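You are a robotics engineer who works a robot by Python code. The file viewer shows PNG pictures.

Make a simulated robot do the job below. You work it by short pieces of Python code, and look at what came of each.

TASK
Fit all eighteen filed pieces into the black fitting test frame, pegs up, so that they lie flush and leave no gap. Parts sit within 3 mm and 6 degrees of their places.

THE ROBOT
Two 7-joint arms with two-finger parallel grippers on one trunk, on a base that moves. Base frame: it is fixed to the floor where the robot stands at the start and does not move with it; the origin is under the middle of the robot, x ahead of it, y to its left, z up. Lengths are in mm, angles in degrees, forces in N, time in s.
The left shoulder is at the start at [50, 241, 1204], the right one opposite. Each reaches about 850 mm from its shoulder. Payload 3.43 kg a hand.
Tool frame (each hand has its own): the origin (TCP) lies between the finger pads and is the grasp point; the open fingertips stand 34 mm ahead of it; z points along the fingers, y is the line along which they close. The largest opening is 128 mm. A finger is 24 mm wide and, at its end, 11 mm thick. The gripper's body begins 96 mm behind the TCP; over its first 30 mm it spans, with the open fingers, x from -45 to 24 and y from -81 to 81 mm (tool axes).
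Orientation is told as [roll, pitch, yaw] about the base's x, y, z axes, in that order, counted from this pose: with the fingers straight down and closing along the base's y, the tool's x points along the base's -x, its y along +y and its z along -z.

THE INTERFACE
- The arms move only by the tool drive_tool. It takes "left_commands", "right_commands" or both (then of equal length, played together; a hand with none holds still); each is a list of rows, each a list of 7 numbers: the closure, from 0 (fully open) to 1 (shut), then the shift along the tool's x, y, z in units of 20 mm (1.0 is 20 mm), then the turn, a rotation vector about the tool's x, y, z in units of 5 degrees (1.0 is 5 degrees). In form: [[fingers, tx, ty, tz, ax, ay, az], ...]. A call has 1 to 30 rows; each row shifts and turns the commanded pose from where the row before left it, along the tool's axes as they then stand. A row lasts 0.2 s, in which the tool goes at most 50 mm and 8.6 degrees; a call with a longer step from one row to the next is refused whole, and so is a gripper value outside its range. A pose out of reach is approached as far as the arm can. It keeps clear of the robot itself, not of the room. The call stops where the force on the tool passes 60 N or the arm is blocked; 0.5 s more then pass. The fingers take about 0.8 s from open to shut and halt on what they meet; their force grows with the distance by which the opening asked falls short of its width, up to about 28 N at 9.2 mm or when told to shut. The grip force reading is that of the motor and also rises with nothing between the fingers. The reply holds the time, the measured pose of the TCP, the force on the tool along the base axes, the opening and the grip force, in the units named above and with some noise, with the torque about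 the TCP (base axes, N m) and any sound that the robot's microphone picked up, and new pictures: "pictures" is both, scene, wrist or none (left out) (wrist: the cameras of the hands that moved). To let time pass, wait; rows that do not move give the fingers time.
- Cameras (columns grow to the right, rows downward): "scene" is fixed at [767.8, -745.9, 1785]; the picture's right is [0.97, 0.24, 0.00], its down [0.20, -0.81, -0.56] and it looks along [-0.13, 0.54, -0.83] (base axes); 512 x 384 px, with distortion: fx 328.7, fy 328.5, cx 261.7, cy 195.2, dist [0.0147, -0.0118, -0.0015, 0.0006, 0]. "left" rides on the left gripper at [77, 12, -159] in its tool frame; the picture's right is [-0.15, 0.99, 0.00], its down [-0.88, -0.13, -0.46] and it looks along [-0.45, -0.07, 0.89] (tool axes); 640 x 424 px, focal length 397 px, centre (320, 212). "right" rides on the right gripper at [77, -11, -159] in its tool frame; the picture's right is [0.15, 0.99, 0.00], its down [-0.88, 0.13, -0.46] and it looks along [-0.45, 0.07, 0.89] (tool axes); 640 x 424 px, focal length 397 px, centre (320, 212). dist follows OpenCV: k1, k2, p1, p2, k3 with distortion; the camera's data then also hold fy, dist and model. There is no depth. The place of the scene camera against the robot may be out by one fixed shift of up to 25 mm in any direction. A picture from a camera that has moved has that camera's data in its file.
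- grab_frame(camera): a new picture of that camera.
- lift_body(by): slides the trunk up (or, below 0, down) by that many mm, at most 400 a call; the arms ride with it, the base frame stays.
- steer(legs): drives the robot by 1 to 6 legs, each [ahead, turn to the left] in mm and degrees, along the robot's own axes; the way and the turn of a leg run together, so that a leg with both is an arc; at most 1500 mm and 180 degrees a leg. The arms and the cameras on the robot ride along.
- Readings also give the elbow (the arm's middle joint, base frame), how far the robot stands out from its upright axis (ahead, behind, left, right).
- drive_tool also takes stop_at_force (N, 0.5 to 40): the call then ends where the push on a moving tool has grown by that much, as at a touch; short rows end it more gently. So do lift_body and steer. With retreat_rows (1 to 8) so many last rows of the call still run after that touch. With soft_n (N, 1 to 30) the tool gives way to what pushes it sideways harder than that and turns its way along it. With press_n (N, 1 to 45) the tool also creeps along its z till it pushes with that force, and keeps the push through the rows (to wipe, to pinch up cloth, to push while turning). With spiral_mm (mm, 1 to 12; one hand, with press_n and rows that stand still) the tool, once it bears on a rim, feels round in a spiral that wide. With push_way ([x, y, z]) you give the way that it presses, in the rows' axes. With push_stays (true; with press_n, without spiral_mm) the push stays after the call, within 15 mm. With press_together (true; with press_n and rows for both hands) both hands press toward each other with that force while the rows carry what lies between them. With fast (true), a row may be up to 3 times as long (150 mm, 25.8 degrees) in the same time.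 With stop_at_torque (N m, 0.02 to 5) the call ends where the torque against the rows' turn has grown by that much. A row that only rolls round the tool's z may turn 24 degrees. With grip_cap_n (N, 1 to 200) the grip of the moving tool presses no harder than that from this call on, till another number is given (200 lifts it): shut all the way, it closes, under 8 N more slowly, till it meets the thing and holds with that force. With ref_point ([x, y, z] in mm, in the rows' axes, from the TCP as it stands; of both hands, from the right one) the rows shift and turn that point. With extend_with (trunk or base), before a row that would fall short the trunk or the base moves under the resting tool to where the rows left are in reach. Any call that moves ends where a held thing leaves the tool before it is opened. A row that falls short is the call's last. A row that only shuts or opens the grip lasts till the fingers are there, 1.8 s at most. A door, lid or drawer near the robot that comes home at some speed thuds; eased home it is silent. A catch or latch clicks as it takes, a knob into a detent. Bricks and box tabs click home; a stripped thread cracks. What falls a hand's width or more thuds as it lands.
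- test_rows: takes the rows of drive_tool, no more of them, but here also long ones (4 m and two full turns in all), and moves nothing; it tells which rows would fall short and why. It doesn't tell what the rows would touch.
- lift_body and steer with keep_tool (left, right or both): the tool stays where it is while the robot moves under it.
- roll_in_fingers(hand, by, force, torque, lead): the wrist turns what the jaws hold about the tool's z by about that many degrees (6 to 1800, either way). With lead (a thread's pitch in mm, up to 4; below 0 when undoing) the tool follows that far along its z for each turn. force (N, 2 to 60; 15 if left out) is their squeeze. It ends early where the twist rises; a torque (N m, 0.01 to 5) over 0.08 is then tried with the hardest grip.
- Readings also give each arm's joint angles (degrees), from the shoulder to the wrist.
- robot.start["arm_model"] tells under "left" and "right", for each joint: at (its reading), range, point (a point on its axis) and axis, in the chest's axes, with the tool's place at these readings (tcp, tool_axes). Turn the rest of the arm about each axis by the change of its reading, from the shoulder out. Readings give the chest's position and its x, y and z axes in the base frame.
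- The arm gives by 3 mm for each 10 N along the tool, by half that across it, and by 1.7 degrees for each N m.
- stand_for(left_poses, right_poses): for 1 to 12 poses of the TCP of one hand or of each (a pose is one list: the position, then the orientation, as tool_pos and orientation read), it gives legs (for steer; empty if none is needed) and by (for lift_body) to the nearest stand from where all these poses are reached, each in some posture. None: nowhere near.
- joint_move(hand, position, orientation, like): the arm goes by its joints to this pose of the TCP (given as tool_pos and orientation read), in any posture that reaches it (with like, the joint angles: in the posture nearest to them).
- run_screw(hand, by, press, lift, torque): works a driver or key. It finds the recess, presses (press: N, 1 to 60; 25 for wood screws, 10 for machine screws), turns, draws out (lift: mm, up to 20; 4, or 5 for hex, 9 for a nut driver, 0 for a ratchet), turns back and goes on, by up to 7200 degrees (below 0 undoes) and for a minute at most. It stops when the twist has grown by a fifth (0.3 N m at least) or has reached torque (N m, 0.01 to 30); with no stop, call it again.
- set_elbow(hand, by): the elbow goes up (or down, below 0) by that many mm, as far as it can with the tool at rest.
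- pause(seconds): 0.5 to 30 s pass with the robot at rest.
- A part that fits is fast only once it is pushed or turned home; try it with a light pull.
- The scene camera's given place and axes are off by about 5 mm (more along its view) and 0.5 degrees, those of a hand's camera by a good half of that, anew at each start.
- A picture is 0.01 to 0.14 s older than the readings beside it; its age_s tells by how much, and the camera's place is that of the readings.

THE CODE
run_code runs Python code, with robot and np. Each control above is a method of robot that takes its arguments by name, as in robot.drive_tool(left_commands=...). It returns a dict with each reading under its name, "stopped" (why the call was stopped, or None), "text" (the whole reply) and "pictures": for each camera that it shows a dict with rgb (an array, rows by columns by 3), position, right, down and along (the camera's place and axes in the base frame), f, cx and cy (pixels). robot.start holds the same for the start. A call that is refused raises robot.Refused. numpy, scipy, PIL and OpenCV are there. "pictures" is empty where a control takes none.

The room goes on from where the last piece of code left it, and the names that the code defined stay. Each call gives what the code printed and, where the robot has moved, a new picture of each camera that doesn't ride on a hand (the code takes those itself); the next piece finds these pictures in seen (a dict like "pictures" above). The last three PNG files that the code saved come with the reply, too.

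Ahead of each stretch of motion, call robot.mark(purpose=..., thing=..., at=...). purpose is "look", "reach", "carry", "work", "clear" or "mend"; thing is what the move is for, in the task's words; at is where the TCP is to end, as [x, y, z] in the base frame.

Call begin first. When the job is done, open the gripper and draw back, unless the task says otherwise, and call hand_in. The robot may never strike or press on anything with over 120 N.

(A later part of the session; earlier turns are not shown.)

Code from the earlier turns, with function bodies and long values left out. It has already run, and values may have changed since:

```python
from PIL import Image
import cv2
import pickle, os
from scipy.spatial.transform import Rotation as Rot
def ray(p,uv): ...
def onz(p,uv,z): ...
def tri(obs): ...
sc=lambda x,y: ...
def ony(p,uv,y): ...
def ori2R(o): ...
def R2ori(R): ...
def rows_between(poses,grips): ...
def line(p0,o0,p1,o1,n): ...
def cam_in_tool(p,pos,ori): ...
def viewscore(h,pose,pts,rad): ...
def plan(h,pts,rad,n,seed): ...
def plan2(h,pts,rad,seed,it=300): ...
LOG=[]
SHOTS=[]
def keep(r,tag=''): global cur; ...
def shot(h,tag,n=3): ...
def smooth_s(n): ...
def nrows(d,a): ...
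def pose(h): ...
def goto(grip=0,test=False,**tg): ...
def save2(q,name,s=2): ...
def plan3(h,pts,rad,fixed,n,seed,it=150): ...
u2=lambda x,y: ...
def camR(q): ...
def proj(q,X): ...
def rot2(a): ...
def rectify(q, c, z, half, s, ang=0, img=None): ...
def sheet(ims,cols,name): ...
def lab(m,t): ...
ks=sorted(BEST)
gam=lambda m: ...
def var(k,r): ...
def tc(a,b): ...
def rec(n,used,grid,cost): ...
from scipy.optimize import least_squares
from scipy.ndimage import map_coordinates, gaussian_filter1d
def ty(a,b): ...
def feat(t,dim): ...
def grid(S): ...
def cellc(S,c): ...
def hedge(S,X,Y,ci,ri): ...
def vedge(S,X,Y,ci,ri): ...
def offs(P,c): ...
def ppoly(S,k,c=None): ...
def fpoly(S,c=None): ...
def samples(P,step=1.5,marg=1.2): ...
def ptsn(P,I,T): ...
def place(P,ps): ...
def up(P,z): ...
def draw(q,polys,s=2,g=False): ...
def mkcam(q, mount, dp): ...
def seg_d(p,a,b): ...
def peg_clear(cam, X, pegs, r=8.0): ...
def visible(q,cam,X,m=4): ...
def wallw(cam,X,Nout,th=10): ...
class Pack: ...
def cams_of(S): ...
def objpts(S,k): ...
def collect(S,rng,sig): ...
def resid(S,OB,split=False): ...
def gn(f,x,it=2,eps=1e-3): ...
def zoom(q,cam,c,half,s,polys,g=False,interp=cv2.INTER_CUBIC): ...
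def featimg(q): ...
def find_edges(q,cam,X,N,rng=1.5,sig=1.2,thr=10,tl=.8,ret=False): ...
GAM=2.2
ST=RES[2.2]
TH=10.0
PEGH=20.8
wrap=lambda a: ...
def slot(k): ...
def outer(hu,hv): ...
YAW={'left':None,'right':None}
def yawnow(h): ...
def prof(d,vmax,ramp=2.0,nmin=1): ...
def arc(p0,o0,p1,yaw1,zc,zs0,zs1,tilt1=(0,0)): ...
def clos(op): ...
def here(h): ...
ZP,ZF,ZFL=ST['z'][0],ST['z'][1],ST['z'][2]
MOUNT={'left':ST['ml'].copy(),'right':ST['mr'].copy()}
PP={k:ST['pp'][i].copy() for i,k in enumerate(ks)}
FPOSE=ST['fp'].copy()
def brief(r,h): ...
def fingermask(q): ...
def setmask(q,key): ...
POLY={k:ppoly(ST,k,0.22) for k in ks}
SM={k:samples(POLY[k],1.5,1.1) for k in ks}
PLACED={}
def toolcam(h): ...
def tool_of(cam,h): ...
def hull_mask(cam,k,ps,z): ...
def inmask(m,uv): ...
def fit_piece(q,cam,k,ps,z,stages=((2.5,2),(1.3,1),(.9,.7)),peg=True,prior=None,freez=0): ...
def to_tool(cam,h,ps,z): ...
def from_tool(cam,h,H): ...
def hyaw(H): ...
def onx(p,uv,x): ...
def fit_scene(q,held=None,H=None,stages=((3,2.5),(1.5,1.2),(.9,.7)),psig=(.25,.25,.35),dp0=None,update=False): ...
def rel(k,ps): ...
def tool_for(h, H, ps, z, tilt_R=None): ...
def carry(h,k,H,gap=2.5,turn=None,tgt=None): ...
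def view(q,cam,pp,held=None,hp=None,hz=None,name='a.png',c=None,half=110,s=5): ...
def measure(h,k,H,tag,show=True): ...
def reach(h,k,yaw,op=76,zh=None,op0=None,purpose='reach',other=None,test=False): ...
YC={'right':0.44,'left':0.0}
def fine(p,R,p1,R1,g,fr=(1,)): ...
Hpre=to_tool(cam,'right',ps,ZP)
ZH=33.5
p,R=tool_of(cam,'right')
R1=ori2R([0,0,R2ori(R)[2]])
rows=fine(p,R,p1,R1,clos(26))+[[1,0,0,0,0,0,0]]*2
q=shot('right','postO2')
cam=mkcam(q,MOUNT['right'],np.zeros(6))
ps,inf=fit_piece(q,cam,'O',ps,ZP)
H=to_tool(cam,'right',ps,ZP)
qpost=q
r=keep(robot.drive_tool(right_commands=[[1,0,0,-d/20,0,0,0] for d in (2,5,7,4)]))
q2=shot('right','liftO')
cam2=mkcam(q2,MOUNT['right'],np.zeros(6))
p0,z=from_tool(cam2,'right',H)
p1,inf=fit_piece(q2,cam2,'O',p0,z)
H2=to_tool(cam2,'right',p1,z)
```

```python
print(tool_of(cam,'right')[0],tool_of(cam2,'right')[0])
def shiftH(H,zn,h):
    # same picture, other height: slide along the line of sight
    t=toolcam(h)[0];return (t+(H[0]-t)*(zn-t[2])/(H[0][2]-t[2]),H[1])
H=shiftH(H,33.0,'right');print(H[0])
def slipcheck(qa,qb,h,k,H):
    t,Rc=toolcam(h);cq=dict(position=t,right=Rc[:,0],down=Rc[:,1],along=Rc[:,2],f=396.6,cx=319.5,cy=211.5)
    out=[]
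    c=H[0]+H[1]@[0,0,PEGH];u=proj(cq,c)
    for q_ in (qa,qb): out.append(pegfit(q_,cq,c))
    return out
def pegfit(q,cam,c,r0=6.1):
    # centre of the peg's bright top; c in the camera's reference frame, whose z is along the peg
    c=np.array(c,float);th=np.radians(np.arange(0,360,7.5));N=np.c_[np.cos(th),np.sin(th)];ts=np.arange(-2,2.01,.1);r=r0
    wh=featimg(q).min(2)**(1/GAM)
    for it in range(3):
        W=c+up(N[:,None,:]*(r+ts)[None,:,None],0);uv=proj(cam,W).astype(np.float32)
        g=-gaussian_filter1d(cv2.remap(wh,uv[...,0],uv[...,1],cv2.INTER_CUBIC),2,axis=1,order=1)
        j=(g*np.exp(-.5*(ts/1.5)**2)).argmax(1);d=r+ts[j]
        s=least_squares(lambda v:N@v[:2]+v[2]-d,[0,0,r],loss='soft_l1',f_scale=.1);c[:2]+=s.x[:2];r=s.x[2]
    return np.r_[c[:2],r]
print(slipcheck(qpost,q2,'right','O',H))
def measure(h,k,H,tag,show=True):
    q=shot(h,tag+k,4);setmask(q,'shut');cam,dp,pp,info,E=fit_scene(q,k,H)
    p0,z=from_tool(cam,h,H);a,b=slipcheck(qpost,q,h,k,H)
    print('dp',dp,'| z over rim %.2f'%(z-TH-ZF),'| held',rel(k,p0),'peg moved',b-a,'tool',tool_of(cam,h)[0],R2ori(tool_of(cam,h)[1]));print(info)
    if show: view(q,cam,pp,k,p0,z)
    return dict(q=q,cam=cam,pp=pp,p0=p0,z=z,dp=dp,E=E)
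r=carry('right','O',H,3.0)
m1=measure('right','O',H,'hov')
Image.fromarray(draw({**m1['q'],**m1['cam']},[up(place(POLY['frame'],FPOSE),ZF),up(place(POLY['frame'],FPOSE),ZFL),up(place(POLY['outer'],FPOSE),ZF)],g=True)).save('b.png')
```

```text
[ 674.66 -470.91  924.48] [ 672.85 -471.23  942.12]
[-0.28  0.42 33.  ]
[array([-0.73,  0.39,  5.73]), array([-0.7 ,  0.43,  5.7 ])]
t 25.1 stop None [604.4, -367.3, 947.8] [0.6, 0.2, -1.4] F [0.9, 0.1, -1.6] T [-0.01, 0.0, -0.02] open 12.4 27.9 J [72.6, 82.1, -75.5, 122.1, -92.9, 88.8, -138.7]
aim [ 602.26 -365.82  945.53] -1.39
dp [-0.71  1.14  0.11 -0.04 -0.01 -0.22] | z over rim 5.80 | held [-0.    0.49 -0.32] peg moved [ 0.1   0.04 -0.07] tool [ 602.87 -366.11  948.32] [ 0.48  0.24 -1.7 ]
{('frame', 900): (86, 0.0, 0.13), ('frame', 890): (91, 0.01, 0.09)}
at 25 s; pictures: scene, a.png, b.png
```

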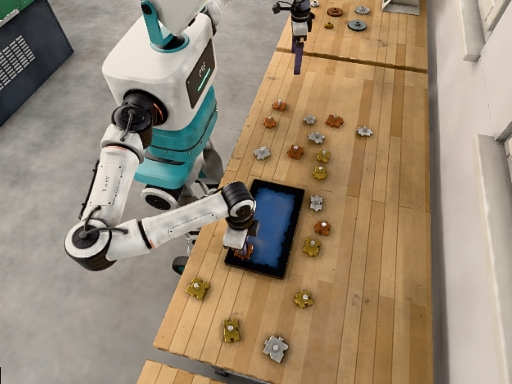

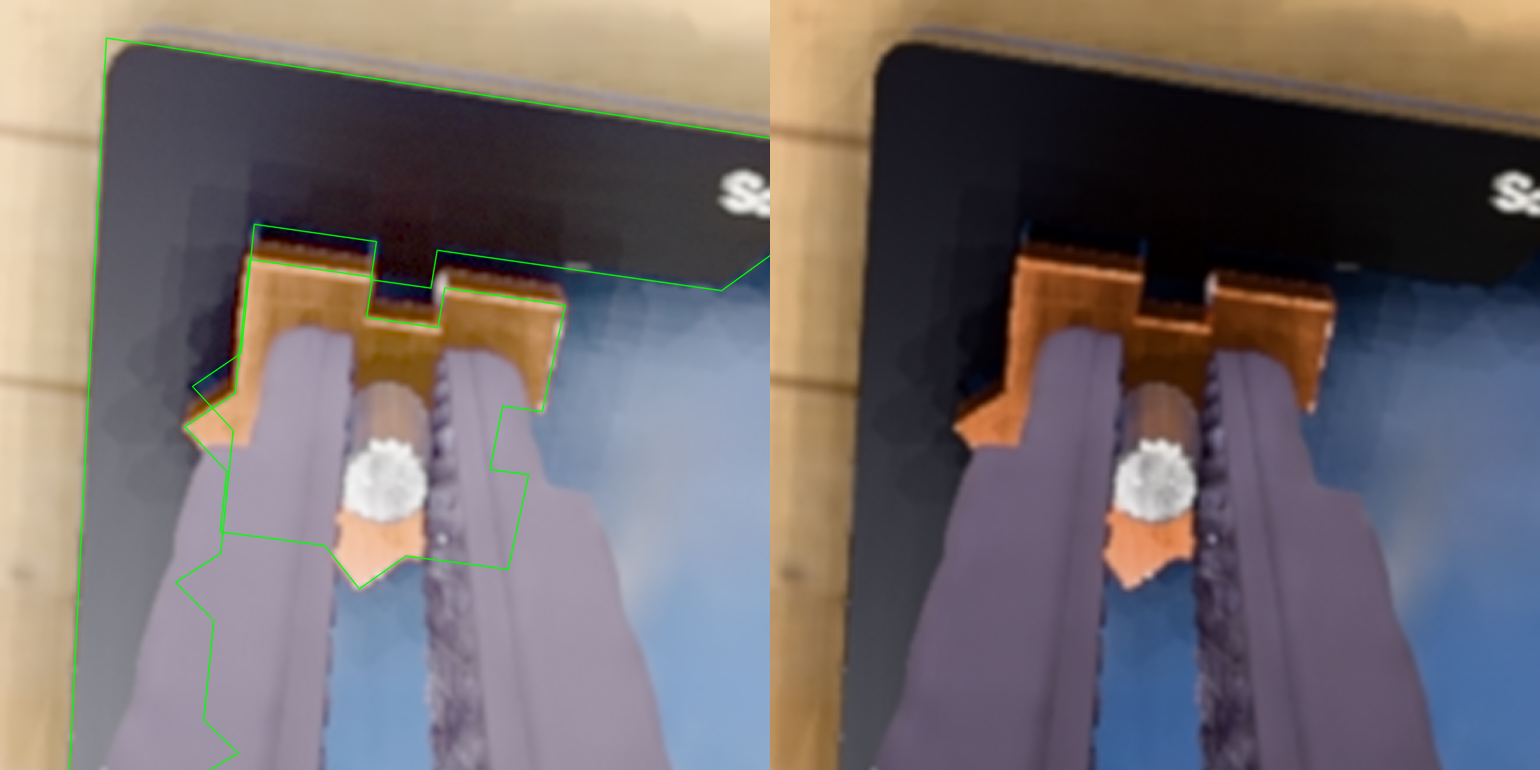

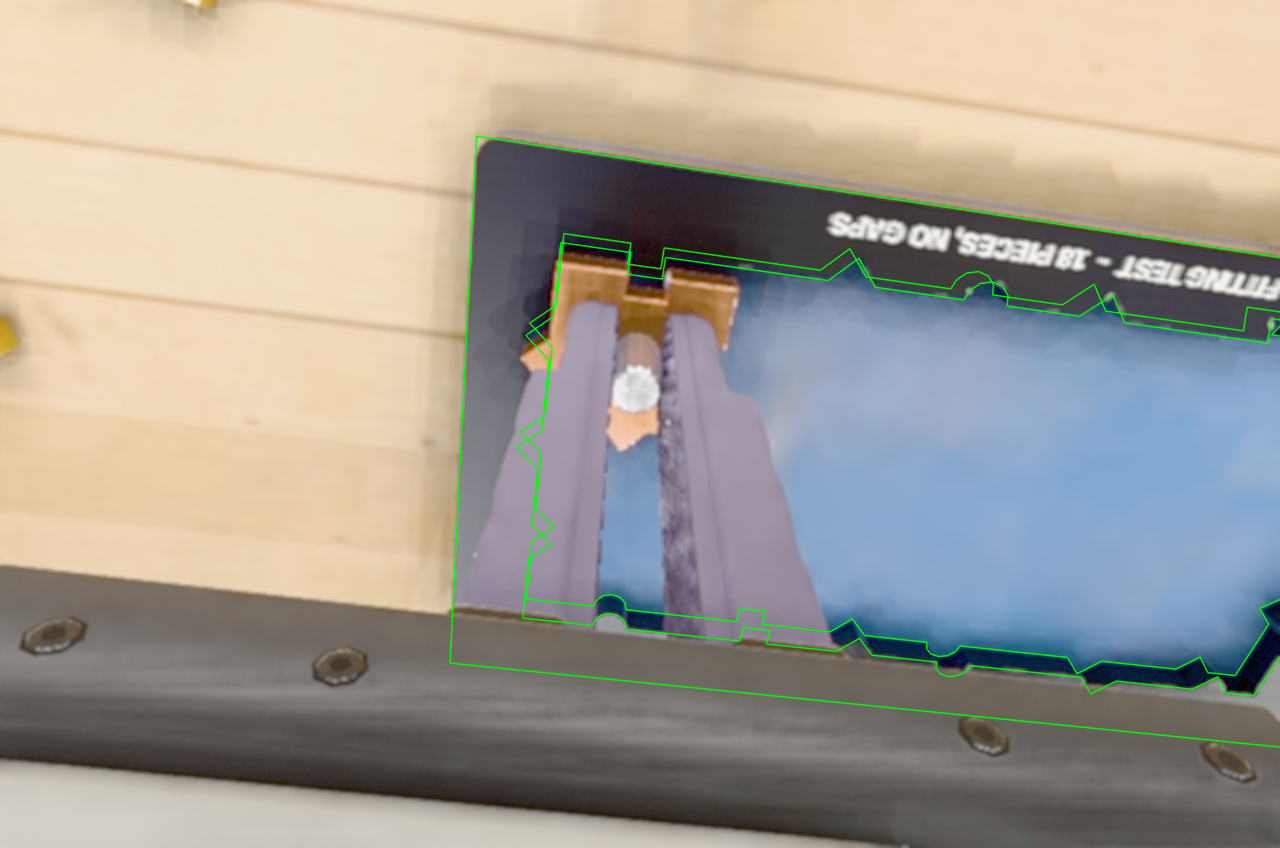

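```python
def fit_scene(q,held=None,H=None,stages=((3,2.5),(1.5,1.2),(.9,.7)),psig=(.25,.25,.35),dp0=None,use=('top','floor','outer')):
    h=q['hand'];names=list(PLACED);dp=np.zeros(6) if dp0 is None else dp0.copy()
    pp={k:PLACED[k].copy() for k in names};base=mkcam(q,MOUNT[h],np.zeros(6));Rb=camR(base)
    def C(dp):
        R=Rot.from_rotvec(dp[3:],degrees=True).as_matrix()@Rb
        return dict(base,position=base['position']+dp[:3],right=R[:,0],down=R[:,1],along=R[:,2])
    FW_=place(POLY['frame'],FPOSE).astype(np.float32)
    for si,(rng,sig) in enumerate(stages):
        cam=C(dp);pegs=[(*pp[k][:2],ZF,ZF+PEGH) for k in names]
        hm=np.zeros((424,640),np.uint8)
        if held: hp_,hz=from_tool(cam,h,H);hm=hull_mask(cam,held,hp_,hz)
        pm=np.zeros((424,640),np.uint8)
        for k in names: cv2.fillPoly(pm,[np.round(proj(cam,up(place(POLY[k],pp[k]),ZF))).astype(np.int32)],1)
        pmd=cv2.dilate(pm,np.ones((7,7)))
        E=[]
        for k,z,u_ in [('frame',ZF,'top'),('frame',ZFL,'floor'),('outer',ZF,'outer')]+[(k,ZF,None) for k in names]:
            if u_ and u_ not in use: continue
            Y,N=ptsn(place(POLY[k],pp.get(k,FPOSE)),*SM[k]);X=up(Y,z);uv=proj(cam,X)
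            ok=visible(q,cam,X,4)&~inmask(hm,uv)&peg_clear(cam,X,pegs,7.8)
            ww=wallw(cam,X,-N if k=='frame' else N);wt=1.
            if k=='outer': wt=.9
            elif k=='frame':
                ok&=~inmask(pmd,uv)
                ok&=(ww>2.2) if z==ZFL else ((ww<.2)|(ww>2.0))
            else:
                o_=up(Y+N*1.7,z);nb=np.array([cv2.pointPolygonTest(FW_,(float(a),float(b)),False)<0 for a,b in o_[:,:2]])
                ok&=~inmask(pm,proj(cam,o_))&(nb|(ww<.3)|(ww>1.8))
            idx=np.where(ok)[0]
            if len(idx)<4: continue
            d,g,o=find_edges(q,cam,X[idx],N[idx],rng,sig,thr=3.5 if k=='frame' else 7);idx=idx[o]
            if len(idx)<4: continue
            E.append((k,z,idx,proj(cam,X[idx]+up(N[idx]*d[o,None],0)),wt*np.minimum(g[o]/25,1)**.5*np.minimum(220/np.linalg.norm(X[idx]-cam['position'],axis=1),1)))
        act=[k for k in names if any(e[0]==k for e in E)] if si>0 else []
        def f(v,split=False):
            c=C(v[:6]);P={**pp,**{k:v[6+3*i:9+3*i] for i,k in enumerate(act)}};R=[]
            for k,z,idx,uv,w in E:
                Y,N=ptsn(place(POLY[k],P.get(k,FPOSE)),SM[k][0][idx],SM[k][1][idx]);R.append(((onz(c,uv,z)[:,:2]-Y)*N).sum(1)*(1 if split else w))
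            if split: return R
            R=np.concatenate(R)/.15;R=np.sign(R)*np.sqrt(2*(np.sqrt(1+R*R)-1))*.4
            return np.concatenate([R,v[:6]/[2,2,.5,.09,.09,.15]]+[(P[k]-PLACED[k])/psig for k in act])
        x0=np.concatenate([dp]+[pp[k] for k in act]);s=least_squares(lambda d:f(x0+d),np.zeros(len(x0)),diff_step=None,max_nfev=25);x=x0+s.x;dp=x[:6]
        for i,k in enumerate(act): pp[k]=x[6+3*i:9+3*i]
    info={e[0]+('_fl' if e[1]==ZFL else ''):(len(r),round(float(np.median(r)),2),round(float(np.median(np.abs(r))),2)) for e,r in zip(E,f(x,True))}
    return C(dp),dp,pp,info,E
def showres(q,cam,pp,E,name='b.png',mag=20):
    m=draw({**q,**cam},[],g=True)
    for k,z,idx,uv,w in E:
        Y,N=ptsn(place(POLY[k],pp.get(k,FPOSE)),SM[k][0][idx],SM[k][1][idx]);r=((onz(cam,uv,z)[:,:2]-Y)*N).sum(1)
        a=(proj(cam,up(Y,z))+.5)*2-.5;b=(proj(cam,up(Y+N*r[:,None]*mag/2,z))+.5)*2-.5
        for u,v in zip(a,b):
            cv2.line(m,tuple(np.round(u).astype(int).tolist()),tuple(np.round(v).astype(int).tolist()),(255,0,0) if z==ZF else (255,255,0),1,cv2.LINE_AA);cv2.circle(m,tuple(np.round(u).astype(int).tolist()),1,(0,255,0),-1)
    Image.fromarray(m).save(name)
q=m1['q']
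for use in [('top','floor'),('outer',),('outer','floor'),('top','floor','outer')]:
    cam,dp,pp,info,E=fit_scene(q,'O',H,use=use);p0,z=from_tool(cam,'right',H);print(use,dp,rel('O',p0),round(z-TH-ZF,2),info)
showres(q,cam,pp,E,'a.png')
q8=SHOTS[8];c8,dp,pp,info,E=fit_scene(q8);print(dp,info);showres(q8,c8,pp,E,'b.png')
qh=[s for s in SHOTS if s['tag']=='hovO'][0];c8,dp,pp,info,E=fit_scene(qh);print(dp,info);showres(qh,c8,pp,E,'c.png')
```

```text
('top', 'floor') [-0.64  0.9   0.08 -0.02 -0.   -0.19] [ 0.11  0.54 -0.28] 5.77 {'frame': (87, -0.02, 0.14), 'frame_fl': (92, 0.0, 0.1)}
('outer',) [-0.14  1.06 -0.01  0.02  0.01 -0.13] [-0.26  1.   -0.22] 5.67 {'outer': (87, 0.01, 0.04)}
('outer', 'floor') [-0.    1.07 -0.3   0.01  0.04 -0.15] [-0.2   1.03 -0.24] 5.34 {'frame_fl': (92, -0.01, 0.08), 'outer': (87, 0.01, 0.04)}
('top', 'floor', 'outer') [-0.23  1.06 -0.38  0.01 -0.   -0.15] [-0.2   0.95 -0.24] 5.32 {'frame': (86, -0.17, 0.26), 'frame_fl': (92, -0.02, 0.09), 'outer': (87, 0.07, 0.09)}
[ 0.23  0.07 -0.01  0.01 -0.05  0.  ] {'frame': (311, -0.04, 0.25), 'frame_fl': (193, -0.01, 0.08), 'outer': (87, -0.08, 0.32)}
[ 0.96 -0.05 -0.15 -0.04 -0.08 -0.07] {'frame': (234, -0.08, 0.33), 'frame_fl': (94, -0.0, 0.11), 'outer': (116, 0.09, 0.21)}
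at 25 s; pictures: a.png, b.png, c.png
```

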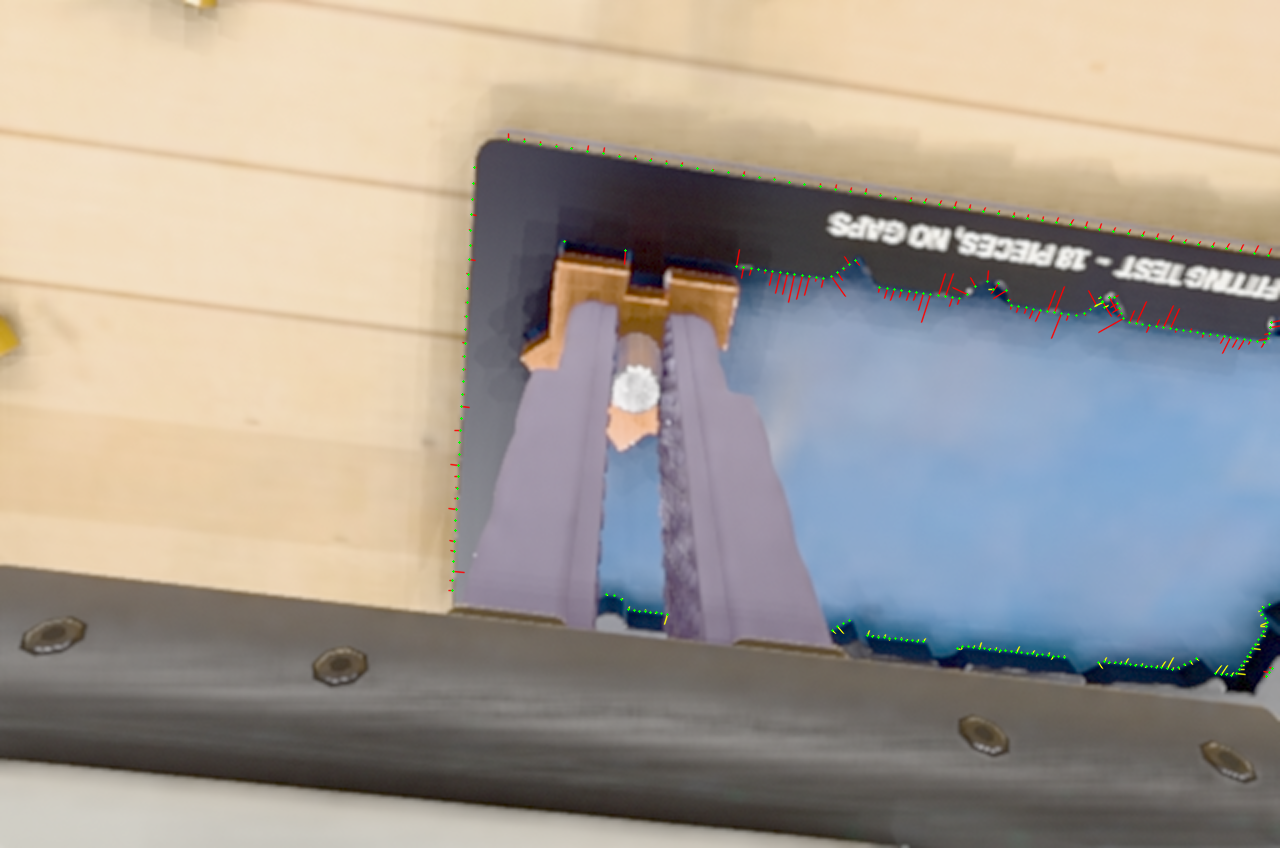

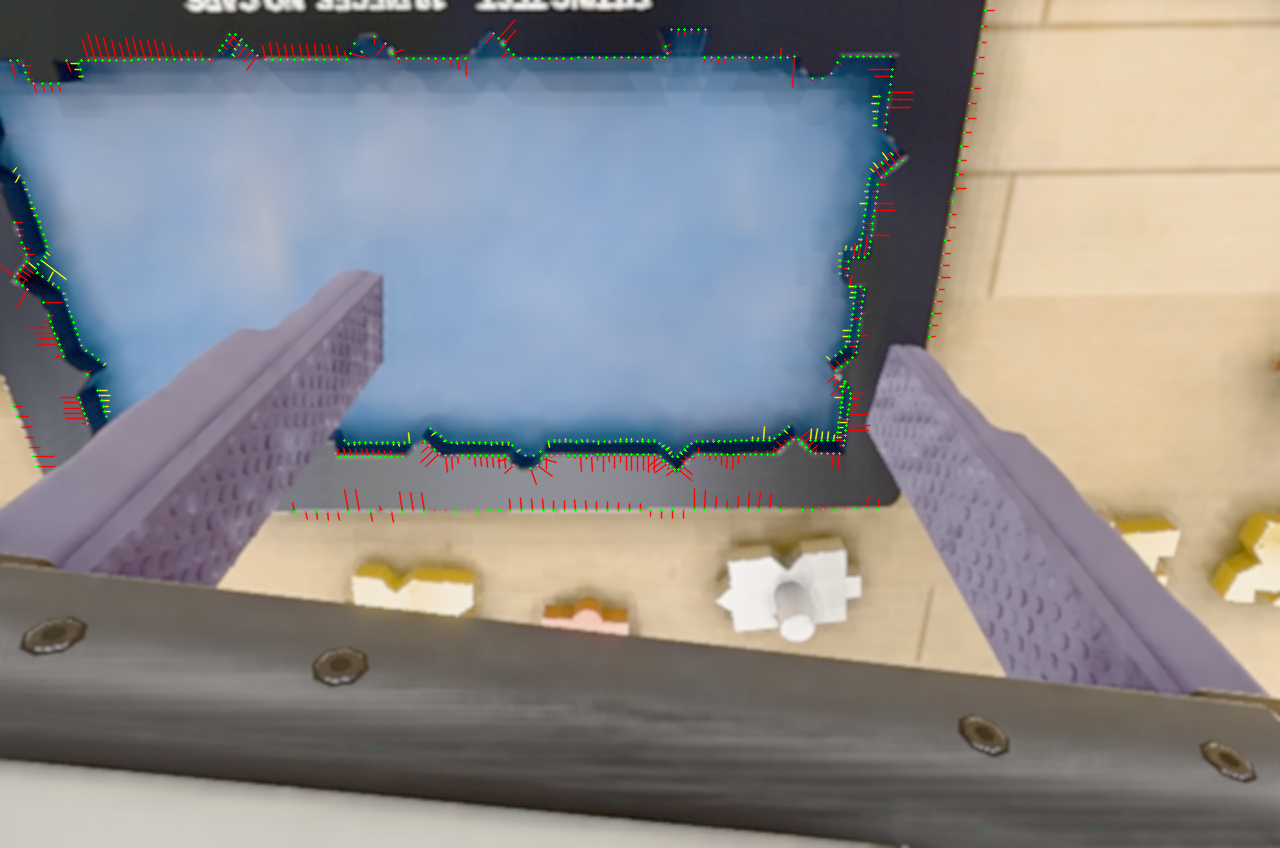

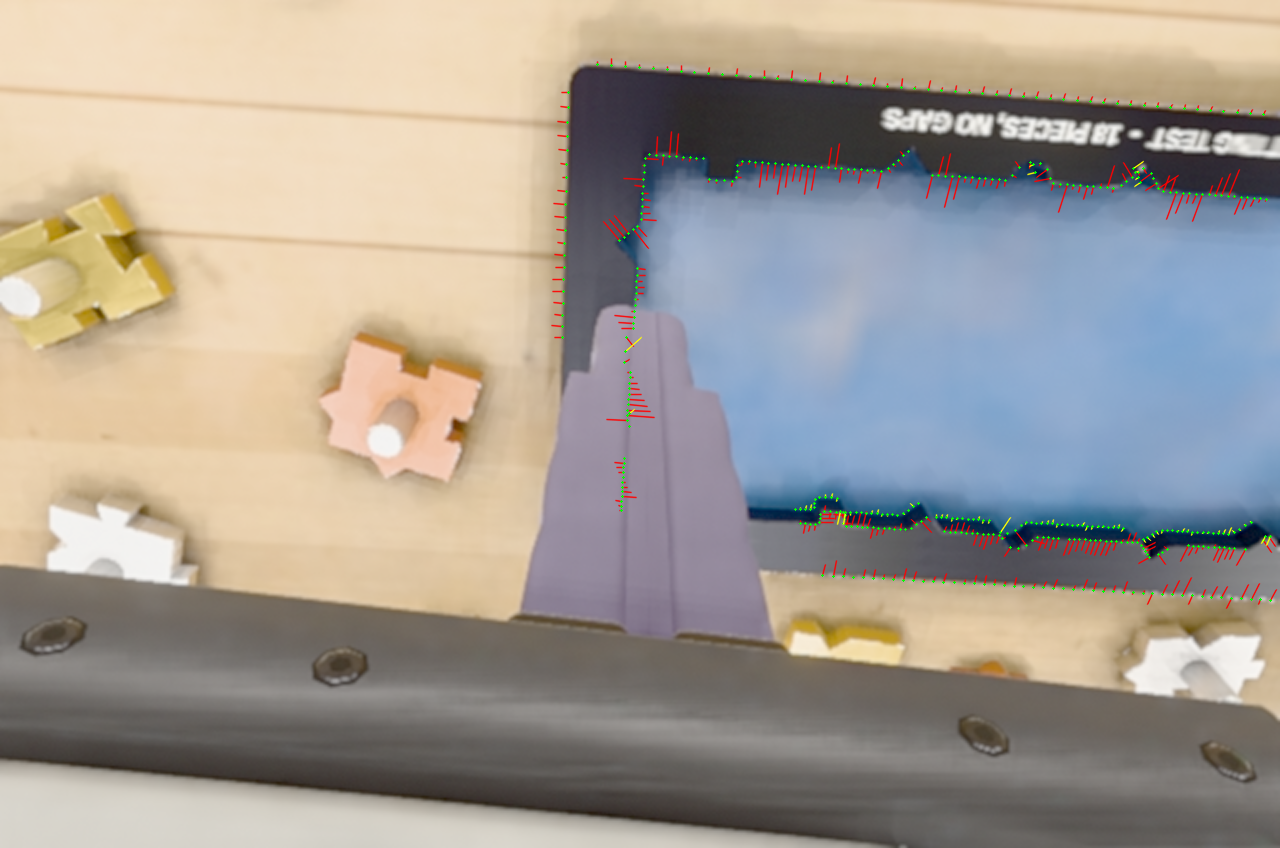

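```python
pickle.dump(([{k:v for k,v in s.items() if k not in('fi','free')} for s in SHOTS],LOG,ST),open('data.pkl','wb'))
# peg tops against piece outlines in the survey pictures
cams=cams_of(ST);rowsA=[];rowsb=[]
for i in range(9):
    for j,k in enumerate(ks):
        c=np.r_[ST['pp'][j][:2],ZP+PEGH]
        if visible(SHOTS[i],cams[i],c[None],16)[0]:
            f_=pegfit(SHOTS[i],cams[i],c);v=(c[:2]-cams[i]['position'][:2])/(cams[i]['position'][2]-c[2])
            print(k,i,'off',f_[:2]-c[:2],'r %.2f'%f_[2],'view',v,end=' | ' if len(rowsA)%2==0 else '\n');rowsA.append(v);rowsb.append(f_[:2]-c[:2])
A_=np.array(rowsA);b_=np.array(rowsb);kk=(A_*b_).sum()/(A_*A_).sum();print('\nslope',kk,'rms',np.sqrt(np.mean((b_-kk*A_)**2)))
# wall height of the lifted piece
p0,z=from_tool(cam2,'right',H)
Y,N=ptsn(place(POLY['O'],p0),*SM['O']);ww=wallw(cam2,up(Y,z),N);m=(ww>2.4)&visible(q2,cam2,up(Y,z),4)&peg_clear(cam2,up(Y,z),[(p0[0],p0[1],z,z+21)])
d,g,o,pr,ts=find_edges(q2,cam2,up(Y[m],z),N[m],4,3,ret=True)
sel=np.abs(ww[m]-np.median(ww[m]))<.2;print(np.median(ww[m]),sel.sum());pr=pr[sel].mean(0)
print(np.c_[ts,pr][25:95:2].round(1).tolist())
```

```text
A 0 off [0.15 0.24] r 6.37 view [0.23 0.55] | B 0 off [0.05 0.05] r 6.37 view [0.15 0.1 ]
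G 0 off [ 0.31 -0.21] r 6.10 view [ 0.19 -0.59] | H 0 off [-0.01 -0.34] r 6.35 view [ 0.69 -0.44]
N 1 off [ 0.12 -0.01] r 6.39 view [ 0.1  -0.09] | O 1 off [ 0.16 -0.23] r 6.26 view [0.81 0.01]
Q 1 off [-0.27 -0.34] r 6.33 view [ 0.6  -0.43] | C 2 off [-0.12  0.43] r 5.62 view [0.15 0.31]
F 2 off [ 0.54 -0.  ] r 5.93 view [ 0.34 -0.07] | H 2 off [ 0.31 -0.25] r 6.37 view [ 0.05 -0.45]
J 2 off [ 0.53 -0.17] r 6.46 view [ 0.49 -0.76] | M 3 off [0.4  0.29] r 6.50 view [0.67 0.74]
O 3 off [ 0.12 -0.08] r 6.32 view [ 0.2 -0. ] | P 3 off [0.12 0.5 ] r 6.04 view [0.69 0.07]
Q 3 off [ 0.22 -0.15] r 6.32 view [-0.01 -0.44] | R 3 off [ 0.05 -0.15] r 5.47 view [ 0.49 -0.51]
D 4 off [0.21 0.06] r 6.38 view [0.11 0.39] | E 4 off [0.12 0.27] r 5.95 view [0.63 0.25]
I 4 off [ 0.21 -0.18] r 6.17 view [ 0.05 -0.43] | P 5 off [0.19 0.01] r 6.08 view [0.27 0.07]
R 5 off [ 0.21 -0.39] r 5.97 view [ 0.07 -0.51] | D 6 off [0.35 0.19] r 6.36 view [0.18 0.6 ]
I 6 off [-0.01 -0.25] r 6.16 view [ 0.11 -0.25] | J 6 off [ 0.33 -0.26] r 6.27 view [ 0.1  -0.59]
K 7 off [0.15 0.01] r 5.89 view [0.34 0.4 ] | L 7 off [-0.04  0.09] r 6.16 view [0.49 0.03]
M 7 off [-0.03  0.02] r 6.08 view [ 0.39 -0.27] | 
slope 0.36361712031978444 rms 0.18786390320271898
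2.9087608974649513 22
[[-2.5, 55.0, 23.7, 7.7], [-2.3, 54.4, 23.3, 7.4], [-2.1, 53.6, 22.6, 7.0], [-1.9, 53.1, 21.8, 6.3], [-1.7, 53.6, 21.6, 5.9], [-1.5, 56.7, 23.1, 6.5], [-1.3, 63.6, 27.4, 9.2], [-1.1, 74.3, 34.8, 14.5], [-0.9, 88.2, 44.9, 22.9], [-0.7, 102.2, 55.6, 32.0], [-0.5, 112.2, 63.0, 37.8], [-0.3, 115.6, 64.7, 37.3], [-0.1, 113.2, 61.3, 31.4], [0.1, 107.7, 55.8, 23.6], [0.3, 102.4, 51.1, 17.4], [0.5, 98.5, 48.3, 13.8], [0.7, 96.3, 47.3, 12.2], [0.9, 95.3, 47.5, 12.0], [1.1, 94.5, 48.3, 12.6], [1.3, 93.8, 49.5, 14.1], [1.5, 92.9, 51.3, 16.5], [1.7, 91.4, 53.5, 19.9], [1.9, 89.4, 56.1, 24.5], [2.1, 86.0, 58.3, 29.5], [2.3, 80.1, 58.3, 32.7], [2.5, 71.8, 55.4, 32.9], [2.7, 62.5, 50.7, 30.7], [2.9, 54.4, 46.3, 28.5], [3.1, 49.1, 43.9, 27.7], [3.3, 46.2, 43.3, 28.4], [3.5, 45.1, 43.9, 30.1], [3.7, 45.4, 45.5, 32.3], [3.9, 46.1, 47.0, 34.5], [4.1, 46.8, 48.3, 36.1], [4.3, 47.6, 49.4, 37.3]]
at 25 s; pictures: none, as the robot has not moved
```

```python
FS=[SHOTS[i] for i in (1,3,7,8)]+[[s for s in SHOTS if s['tag']==t][j] for t,j in [('preO',0),('postO',0),('hovO',0),('preO2',0),('liftO',0),('hovO',1)]]
FS[6]['free']=cv2.distanceTransform(np.pad(fingermask(FS[6]),1),cv2.DIST_L2,5)[1:-1,1:-1]
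cH,_,_,_,_=fit_scene(FS[-1],'O',H)
LAB_C=place(np.array([0,-79.5]),FPOSE)
qq_={**FS[-1],**cH};ortho=rectify(qq_,LAB_C,ZF,(80,9),6,FPOSE[2])
c6=fit_scene(FS[6])[0];ortho2=rectify({**FS[6],**c6},LAB_C,ZF,(80,9),6,FPOSE[2])
sheet([ortho,ortho2],1,'a.png')
WORDS=[(-50,12),(-25,11),(-3,10),(15,10),(33,9),(52,11)]
def wordpatch(q,cam,xy,hw,pad=0):
    return rectify({**q,**cam},xy,ZF,(hw+pad,4+pad),6,FPOSE[2],img=featimg(q)).mean(2)
WT=[wordpatch(FS[-1],cH,place(np.array([u,-79.5]),FPOSE),hw) for u,hw in WORDS]
WX=np.array([[u,-79.5] for u,hw in WORDS],float)
def find_words(q,cam,WX,pad=3,occ=None):
    out=[]
    for j,(u,hw) in enumerate(WORDS):
        c=place(WX[j],FPOSE);box=up(place(WX[j]+np.array([(a,b) for a in np.linspace(-hw,hw,7) for b in(-4,0,4)]),FPOSE),ZF)
        if not visible(q,cam,box,2).all() or (occ is not None and occ(box).any()): continue
        R_=cv2.matchTemplate(wordpatch(q,cam,c,hw,pad),WT[j],cv2.TM_CCOEFF_NORMED);iy,ix=np.unravel_index(R_.argmax(),R_.shape)
        if R_.max()<.8 or not(0<iy<R_.shape[0]-1 and 0<ix<R_.shape[1]-1): continue
        sx=.5*(R_[iy,ix-1]-R_[iy,ix+1])/(R_[iy,ix-1]-2*R_[iy,ix]+R_[iy,ix+1]);sy=.5*(R_[iy-1,ix]-R_[iy+1,ix])/(R_[iy-1,ix]-2*R_[iy,ix]+R_[iy+1,ix])
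        d=np.array([(ix+sx)/6-pad,pad-(iy+sy)/6]);out.append((j,proj(cam,up(place(WX[j]+d,FPOSE),ZF)),R_.max(),d))
    return out
print([(j,round(float(c),2),d) for j,_,c,d in find_words(FS[6],c6,WX)])
F0=fpoly(ST,0.0);O0=outer(156,88)
CL=['floor','occl','top','outw','outh']
def frame_edges(q,cam,cp,rng,sig,occ=None):
    E=[]
    for c in CL:
        k='outer' if c[:3]=='out' else 'frame';z=cp[c][1]
        Y,N=ptsn(place(O0 if k=='outer' else F0,FPOSE),*SM[k]);X=up(Y+N*cp[c][0],z)
        ww=wallw(cam,X,N if k=='outer' else -N);ok=visible(q,cam,X,4)
        if occ is not None: ok&=~occ(X,c)
        ok&={'floor':ww>2.2,'occl':ww<-.1,'top':ww>2.2,'outw':ww>1.5,'outh':ww<-.5}[c]
        idx=np.where(ok)[0]
        if len(idx)<4: continue
        d,g,o=find_edges(q,cam,X[idx],N[idx],rng,sig,thr=3.5);idx=idx[o]
        if len(idx)<4: continue
        E.append((c,k,idx,proj(cam,X[idx]+up(N[idx]*d[o,None],0)),np.minimum(g[o]/20,1)**.5*np.minimum(220/np.linalg.norm(X[idx]-cam['position'],axis=1),1)))
    return E
def frame_res(cam,e,cp):
    c,k,idx,uv,w=e;Y,N=ptsn(place(O0 if k=='outer' else F0,FPOSE),SM[k][0][idx],SM[k][1][idx])
    return ((onz(cam,uv,cp[c][1])[:,:2]-Y)*N).sum(1)-cp[c][0]
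def dcam(base,dp):
    R=Rot.from_rotvec(dp[3:],degrees=True).as_matrix()@camR(base)
    return dict(base,position=base['position']+dp[:3],right=R[:,0],down=R[:,1],along=R[:,2])
def rob(R): return np.sign(R)*np.sqrt(np.log1p(R*R))
B_=dict(dp=np.array([fit_scene(q,*(('O',H) if q is FS[-1] else ()))[1] for q in FS]),cp=np.array([[.3,ZFL],[.3,ZF-.6],[.8,ZF],[-.2,ZF],[-.2,ZF-.6]]),wx=WX.copy(),rot=np.zeros(3))
PB=Pack(B_);cp0=B_['cp'].copy()
def bcams(B): return [dcam(mkcam(q,MOUNT['right']+np.r_[0,0,0,B['rot']],np.zeros(6)),d) for q,d in zip(FS,B['dp'])]
for rng,sig in [(1.2,1),(1,.8),(1,.8)]:
    cs=bcams(B_);cp=dict(zip(CL,B_['cp']));hm=hull_mask(cs[-1],'O',*from_tool(cs[-1],'right',H))
    EE=[frame_edges(q,c,cp,rng,sig,(lambda X,c_:inmask(hm,proj(c,X))) if q is FS[-1] else None) for q,c in zip(FS,cs)];WW=[find_words(q,c,B_['wx']) for q,c in zip(FS,cs)]
    def f(v):
        B=PB.d(v);cs=bcams(B);cp=dict(zip(CL,B['cp']))
        R=[rob(frame_res(c,e,cp)*e[4]/.2)*(.3 if e[0]=='top' else .5) for c,E in zip(cs,EE) for e in E]
        R+=[(onz(c,uv,ZF)[0,:2]-place(B['wx'][j],FPOSE))/.08 for c,W in zip(cs,WW) for j,uv,_,_ in W]
        return np.concatenate(R+[(B['dp']/[1,1,.4,.08,.08,.12]).ravel(),((B['cp']-cp0)/[.5,.5]).ravel(),(B['wx']-WX).ravel()/2,B['rot']/.1])
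    x,J=gn(f,PB.v(B_),3);B_=PB.d(x)
print(dict(zip(CL,B_['cp'])));print(B_['dp'],B_['wx']-WX,B_['rot'])
cs=bcams(B_);cp=dict(zip(CL,B_['cp']))
for q,c,E in zip(FS,cs,EE): print(q['tag'],{e[0]:(len(e[2]),round(float(np.median(frame_res(c,e,cp))),2),round(float(np.median(np.abs(frame_res(c,e,cp)))),2)) for e in E})
```

```text
[(1, 0.97, array([ 0.2 , -0.09])), (2, 0.98, array([ 0.22, -0.09])), (3, 0.98, array([ 0.19, -0.11])), (4, 0.99, array([ 0.22, -0.11])), (5, 0.98, array([ 0.2 , -0.11]))]
{'floor': array([  0.22, 889.75]), 'occl': array([  0.11, 898.86]), 'top': array([  0.26, 899.61]), 'outw': array([  0.2 , 899.48]), 'outh': array([  0.18, 898.66])}
[[-0.24  0.07 -0.11 -0.    0.02 -0.02]
 [-0.67 -0.39  0.05  0.01  0.03 -0.  ]
 [ 0.47  0.2   0.07  0.01 -0.   -0.05]
 [ 0.45  0.26 -0.15 -0.02 -0.01  0.04]
 [ 0.5   0.51 -0.13 -0.    0.01  0.01]
 [ 0.9   0.32 -0.21 -0.03  0.01  0.02]
 [ 1.09 -0.02  0.12 -0.03 -0.   -0.  ]
 [ 0.39 -0.04  0.46  0.03 -0.06  0.02]
 [ 0.74 -0.48  0.02  0.   -0.02 -0.01]
 [-0.51  0.85 -0.18  0.02  0.01 -0.09]] [[ 0.    0.  ]
 [ 0.05 -0.16]
 [ 0.09 -0.16]
 [ 0.09 -0.17]
 [ 0.13 -0.18]
 [ 0.13 -0.18]] [-0.02 -0.04  0.06]
s1 {'floor': (26, -0.08, 0.12), 'occl': (67, 0.11, 0.24), 'top': (25, -0.22, 0.54), 'outw': (55, -0.04, 0.14), 'outh': (13, 0.25, 0.26)}
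s2 {'floor': (50, -0.02, 0.04), 'occl': (39, 0.14, 0.19), 'top': (51, -0.09, 0.14), 'outw': (21, -0.09, 0.09), 'outh': (31, 0.05, 0.06)}
s4 {'floor': (36, 0.0, 0.07), 'occl': (11, 0.11, 0.12), 'top': (34, -0.2, 0.29), 'outh': (84, -0.0, 0.05)}
s5 {'floor': (192, 0.0, 0.07), 'occl': (128, -0.0, 0.1), 'top': (191, 0.2, 0.33), 'outh': (87, -0.04, 0.19)}
preO {'floor': (44, 0.02, 0.04), 'occl': (49, -0.02, 0.1), 'top': (42, -0.01, 0.26), 'outw': (22, 0.01, 0.05), 'outh': (21, 0.01, 0.04)}
postO {'floor': (44, 0.02, 0.03), 'occl': (51, -0.02, 0.11), 'top': (41, -0.14, 0.23), 'outw': (29, 0.05, 0.06), 'outh': (26, 0.01, 0.1)}
hovO {'floor': (101, 0.01, 0.1), 'occl': (122, -0.03, 0.16), 'top': (97, 0.39, 0.46), 'outh': (74, -0.03, 0.13)}
preO2 {'floor': (45, 0.01, 0.03), 'occl': (57, -0.01, 0.1), 'top': (43, 0.12, 0.36), 'outw': (31, 0.0, 0.05), 'outh': (27, -0.14, 0.15)}
liftO {'floor': (49, 0.0, 0.03), 'occl': (57, -0.02, 0.12), 'top': (47, 0.15, 0.27), 'outw': (31, 0.02, 0.04), 'outh': (29, -0.04, 0.11)}
hovO {'floor': (93, -0.01, 0.08), 'occl': (77, 0.0, 0.15), 'top': (9, -0.07, 0.11), 'outh': (35, 0.04, 0.06)}
at 25 s; pictures: a.png
```

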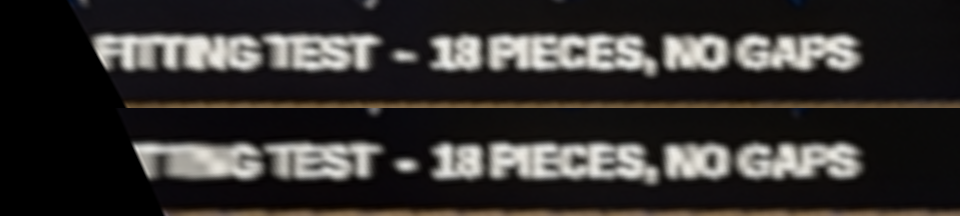

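```python
CP=dict(zip(CL,B_['cp']));WXc=B_['wx'].copy();MOUNT['right']=MOUNT['right']+np.r_[0,0,0,B_['rot']]
ZE=899.0;ZRIM=899.7;HB=9.3     # outline height of a seated piece, top of rim, outline-to-underside
CW={'floor':.5,'occl':.4,'top':.12,'outw':.5,'outh':.45}
def fit_scene(q,held=None,H=None,stages=((3,2.5),(1.4,1.1),(.9,.7)),psig=(.25,.25,.35),dp0=None,prior=None):
    h=q['hand'];PR_=PLACED if prior is None else prior;names=list(PR_);dp=np.zeros(6) if dp0 is None else dp0.copy()
    pp={k:PR_[k].copy() for k in names};base=mkcam(q,MOUNT[h],np.zeros(6))
    FW_=place(POLY['frame'],FPOSE).astype(np.float32)
    for si,(rng,sig) in enumerate(stages):
        cam=dcam(base,dp);pegs=[(*pp[k][:2],ZE,ZE+PEGH) for k in names]
        hm=np.zeros((424,640),np.uint8)
        if held: hp_,hz=from_tool(cam,h,H);hm=hull_mask(cam,held,hp_,hz)
        pm=np.zeros((424,640),np.uint8);pw=pm.copy()
        for k in names:
            for z_ in (ZE,ZE-5,ZFL): cv2.fillPoly(pw,[np.round(proj(cam,up(place(POLY[k],pp[k]),z_))).astype(np.int32)],1)
            cv2.fillPoly(pm,[np.round(proj(cam,up(place(POLY[k],pp[k]),ZE))).astype(np.int32)],1)
        pmd=cv2.dilate(pw,np.ones((7,7)))
        def occ(X,c=None):
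            uv=proj(cam,X);o=inmask(hm,uv)|~peg_clear(cam,X,pegs,7.8)
            return o|inmask(pmd,uv) if c in('floor','occl','top') else o
        EF=frame_edges(q,cam,CP,rng,sig,occ);WD=[w for w in find_words(q,cam,WXc,occ=occ) if w[0]>0]
        E=[];PG=[]
        for k in names:
            Y,N=ptsn(place(POLY[k],pp[k]),*SM[k]);X=up(Y,ZE);ww=wallw(cam,X,N)
            o_=up(Y+N*1.7,ZE);nb=np.array([cv2.pointPolygonTest(FW_,(float(a),float(b)),False)<0 for a,b in o_[:,:2]])
            ok=visible(q,cam,X,4)&~occ(X)&~inmask(pm,proj(cam,o_))&(nb|(ww<.3)|(ww>1.8))
            idx=np.where(ok)[0]
            if len(idx)>=4:
                d,g,o=find_edges(q,cam,X[idx],N[idx],rng,sig,thr=7);idx=idx[o]
                if len(idx)>=4: E.append((k,ZE,idx,proj(cam,X[idx]+up(N[idx]*d[o,None],0)),np.where(~nb[idx]&(ww[idx]>1),.6,1)*np.minimum(g[o]/25,1)**.5*np.minimum(220/np.linalg.norm(X[idx]-cam['position'],axis=1),1)))
            c=np.r_[pp[k][:2],ZE+PEGH]
            ring=c+up(8*np.c_[np.cos(np.arange(8)*np.pi/4),np.sin(np.arange(8)*np.pi/4)],0)
            if si>0 and visible(q,cam,ring,2).all() and not inmask(hm,proj(cam,ring)).any():
                f_=pegfit(q,cam,c)
                if 5.3<f_[2]<6.8: PG.append((k,proj(cam,np.r_[f_[:2],ZE+PEGH+.3])))
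        act=[k for k in names if any(e[0]==k for e in E+PG)] if si>0 else []
        def f(v,split=False):
            c=dcam(base,v[:6]);P={**pp,**{k:v[6+3*i:9+3*i] for i,k in enumerate(act)}};R=[];I={}
            for e in EF: r=frame_res(c,e,CP);I[e[0]]=r;R.append(rob(r*e[4]/.2)*CW[e[0]])
            for j,uv,_,_ in WD: r=onz(c,uv,ZF)[0,:2]-place(WXc[j],FPOSE);I['w%d'%j]=r;R.append(rob(r/.12))
            for k,z,idx,uv,w in E:
                Y,N=ptsn(place(POLY[k],P[k]),SM[k][0][idx],SM[k][1][idx]);r=((onz(c,uv,z)[:,:2]-Y)*N).sum(1);I[k]=r;R.append(rob(r*w/.2)*.4)
            for k,uv in PG: r=onz(c,uv,ZE+PEGH+.3)[0,:2]-P[k][:2];I['peg'+k]=r;R.append(rob(r/.3))
            if split: return I
            return np.concatenate(R+[v[:6]/[2,2,.5,.09,.09,.15]]+[(P[k]-PR_[k])/psig for k in act])
        x0=np.concatenate([dp]+[pp[k] for k in act]);s=least_squares(lambda d:f(x0+d),np.zeros(len(x0)),max_nfev=20);x=x0+s.x;dp=x[:6]
        for i,k in enumerate(act): pp[k]=x[6+3*i:9+3*i]
    I=f(x,True);cov=np.linalg.inv(s.jac.T@s.jac)
    info=' '.join('%s(%d %.2f %.2f)'%(k,len(r),np.median(r),np.median(np.abs(r))) if len(r)>2 else '%s(%.2f,%.2f)'%(k,*r) for k,r in I.items())
    return dcam(base,dp),dp,pp,info,dict(E=E,EF=EF,cov={k:cov[6+3*i:9+3*i,6+3*i:9+3*i] for i,k in enumerate(act)})
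def view(q,cam,pp,held=None,hp=None,hz=None,name='a.png',c=None,half=110,s=3.5):
    polys=[up(place(POLY['frame'],FPOSE),ZE)]+[up(place(POLY[k],v),ZE) for k,v in pp.items()]
    if held: polys.append(up(place(POLY[held],hp),hz))
    c=[*hp[:2],ZF] if c is None else c
    Image.fromarray(np.hstack([zoom(q,cam,c,half,s,polys,g=True),zoom(q,cam,c,half,s,[],g=False)])).save(name)
def measure(h,k,H,tag,show=True,q=None):
    if q is None: q=shot(h,tag+k,4);setmask(q,'shut')
    cam,dp,pp,info,X=fit_scene(q,k,H)
    p0,z=from_tool(cam,h,H);a,b=slipcheck(qpost,q,h,k,H)
    print(tag,'dp',dp,'| over rim %.2f'%(z-HB-ZRIM),'| held',rel(k,p0),'peg moved',(b-a)[:2],'tool',tool_of(cam,h)[0],R2ori(tool_of(cam,h)[1]));print('  ',info)
    if pp: print('  ',' '.join('%s%s'%(k_,rel(k_,v)) for k_,v in pp.items() if k_ in X['cov']))
    if show: view(q,cam,pp,k,p0,z)
    return dict(q=q,cam=cam,pp=pp,p0=p0,z=z,dp=dp,X=X)
def correct_rows(h,H,m,tgt,gap,fr=(1,),level=1.0):
    p,R=tool_of(m['cam'],h)
    # level the piece itself, turn it to the slot's heading, put it over the slot
    Rp=R@H[1];e=Rot.from_matrix(Rp).as_euler('xyz',degrees=True)
    R1=Rot.from_euler('xyz',[e[0]*(1-level),e[1]*(1-level),tgt[2]],degrees=True).as_matrix()@H[1].T
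    p1=np.r_[tgt[:2],ZRIM+HB+gap]-R1@H[0]
    return fine(p,R,p1,R1,1,fr),R1
m1=measure('right','O',H,'hov',q=m1['q'],show=False)
rows,R1=correct_rows('right',H,m1,slot('O'),1.5,(.6,1));print(np.array(rows)*[1,20,20,20,5,5,5])
r=keep(robot.drive_tool(right_commands=rows));brief(r,'right')
m2=measure('right','O',H,'cor')
```

```text
hov dp [-0.55  0.91 -0.18  0.01 -0.   -0.09] | over rim 6.04 | held [-0.11  0.61 -0.19] peg moved [0.1  0.04] tool [ 603.   -366.03  948.04] [ 0.53  0.24 -1.57]
   floor(93 -0.01 0.08) occl(77 -0.00 0.15) top(9 -0.11 0.13) outh(35 0.04 0.07) w1(0.01,-0.01) w2(0.00,0.01) w3(0.01,0.00) w4(0.01,0.02) w5(0.00,0.00)
[[ 1.    0.39  0.11  2.73  0.35 -0.06 -0.11]
 [ 1.    0.26  0.08  1.82  0.24 -0.04 -0.07]]
t 25.8 stop None [602.5, -366.9, 942.7] [-0.5, -0.1, -1.6] F [0.4, 0.7, -2.2] T [0.0, -0.03, 0.02] open 12.4 28.0 J [72.1, 81.8, -76.0, 122.7, -94.5, 88.5, -137.7]
cor dp [ 0.05 -0.19  0.06  0.11 -0.07 -0.06] | over rim 1.22 | held [ 0.7   0.25 -0.25] peg moved [0.14 0.01] tool [ 602.4  -366.31  943.22] [-0.38 -0.15 -1.64]
   floor(15 -0.21 0.21) occl(67 0.03 0.14) top(6 -0.04 0.10) outw(50 -0.04 0.04) outh(34 0.06 0.08) w1(-0.03,-0.04) w2(-0.03,0.01) w3(-0.01,0.05) w4(-0.02,0.06) w5(-0.01,0.06)
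at 26 s; pictures: scene, a.png
```

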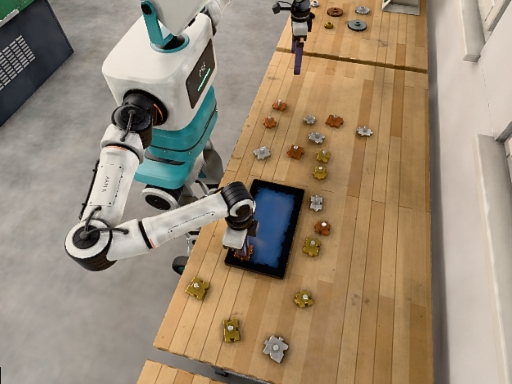

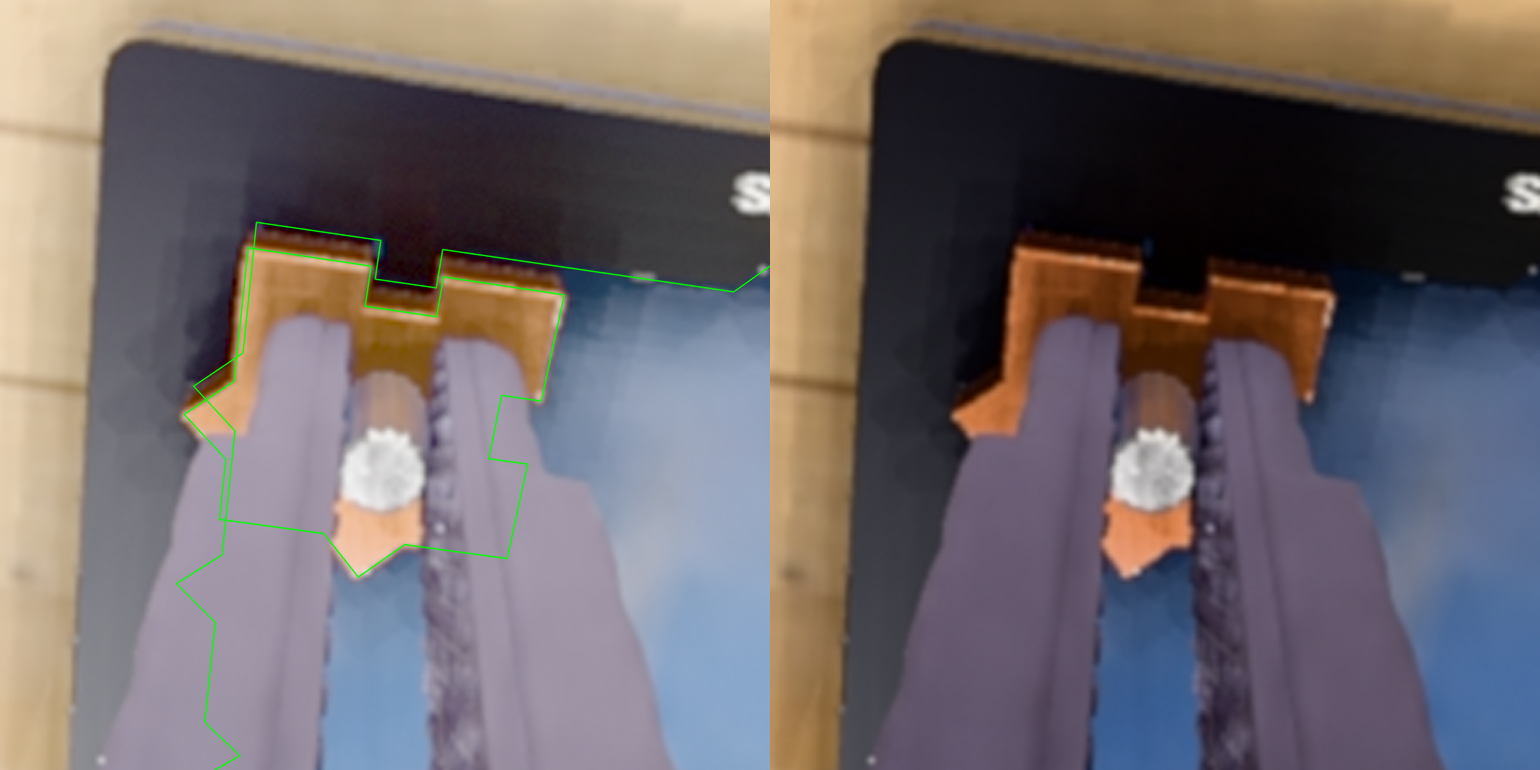

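```python
def shift_rows(h,H,m,tgt,gap,turn=True,fr=(1,)):
    p,R=tool_of(m['cam'],h);c=p+R@(H[0]+H[1]@[0,0,-HB])       # middle of the underside
    da=wrap(tgt[2]-m['p0'][2]) if turn else 0;Rz=Rot.from_euler('z',da,degrees=True).as_matrix()
    p1=np.r_[tgt[:2],ZRIM+gap]-Rz@(c-p)
    return fine(p,R,p1,Rz@R,1,fr),Rz@R
rows,R1=shift_rows('right',H,m2,slot('O'),0.9);print(np.array(rows)*[1,20,20,20,5,5,5])
r=keep(robot.drive_tool(right_commands=rows));brief(r,'right')
m3=measure('right','O',H,'cor2',show=False)
```

```text
[[ 1.    0.3   0.76  0.32 -0.   -0.   -0.25]]
t 26.5 stop None [602.9, -366.1, 942.8] [-0.5, 0.0, -1.1] F [0.1, -0.4, -2.1] T [0.02, -0.03, 0.02] open 12.4 27.8 J [72.0, 81.8, -76.0, 122.8, -94.6, 88.5, -138.0]
cor2 dp [-0.06  0.84 -0.87  0.02 -0.   -0.01] | over rim 0.08 | held [-0.28 -0.05  0.27] peg moved [0.06 0.06] tool [ 602.2  -365.27  942.08] [-0.48 -0.03 -1.11]
   floor(11 -0.12 0.13) occl(67 0.04 0.13) top(6 -0.10 0.10) outw(50 -0.03 0.03) outh(34 0.08 0.10) w1(-0.00,0.05) w2(-0.02,0.02) w3(-0.03,0.03) w4(-0.02,0.03) w5(-0.01,0.01)
at 26 s; pictures: scene
```

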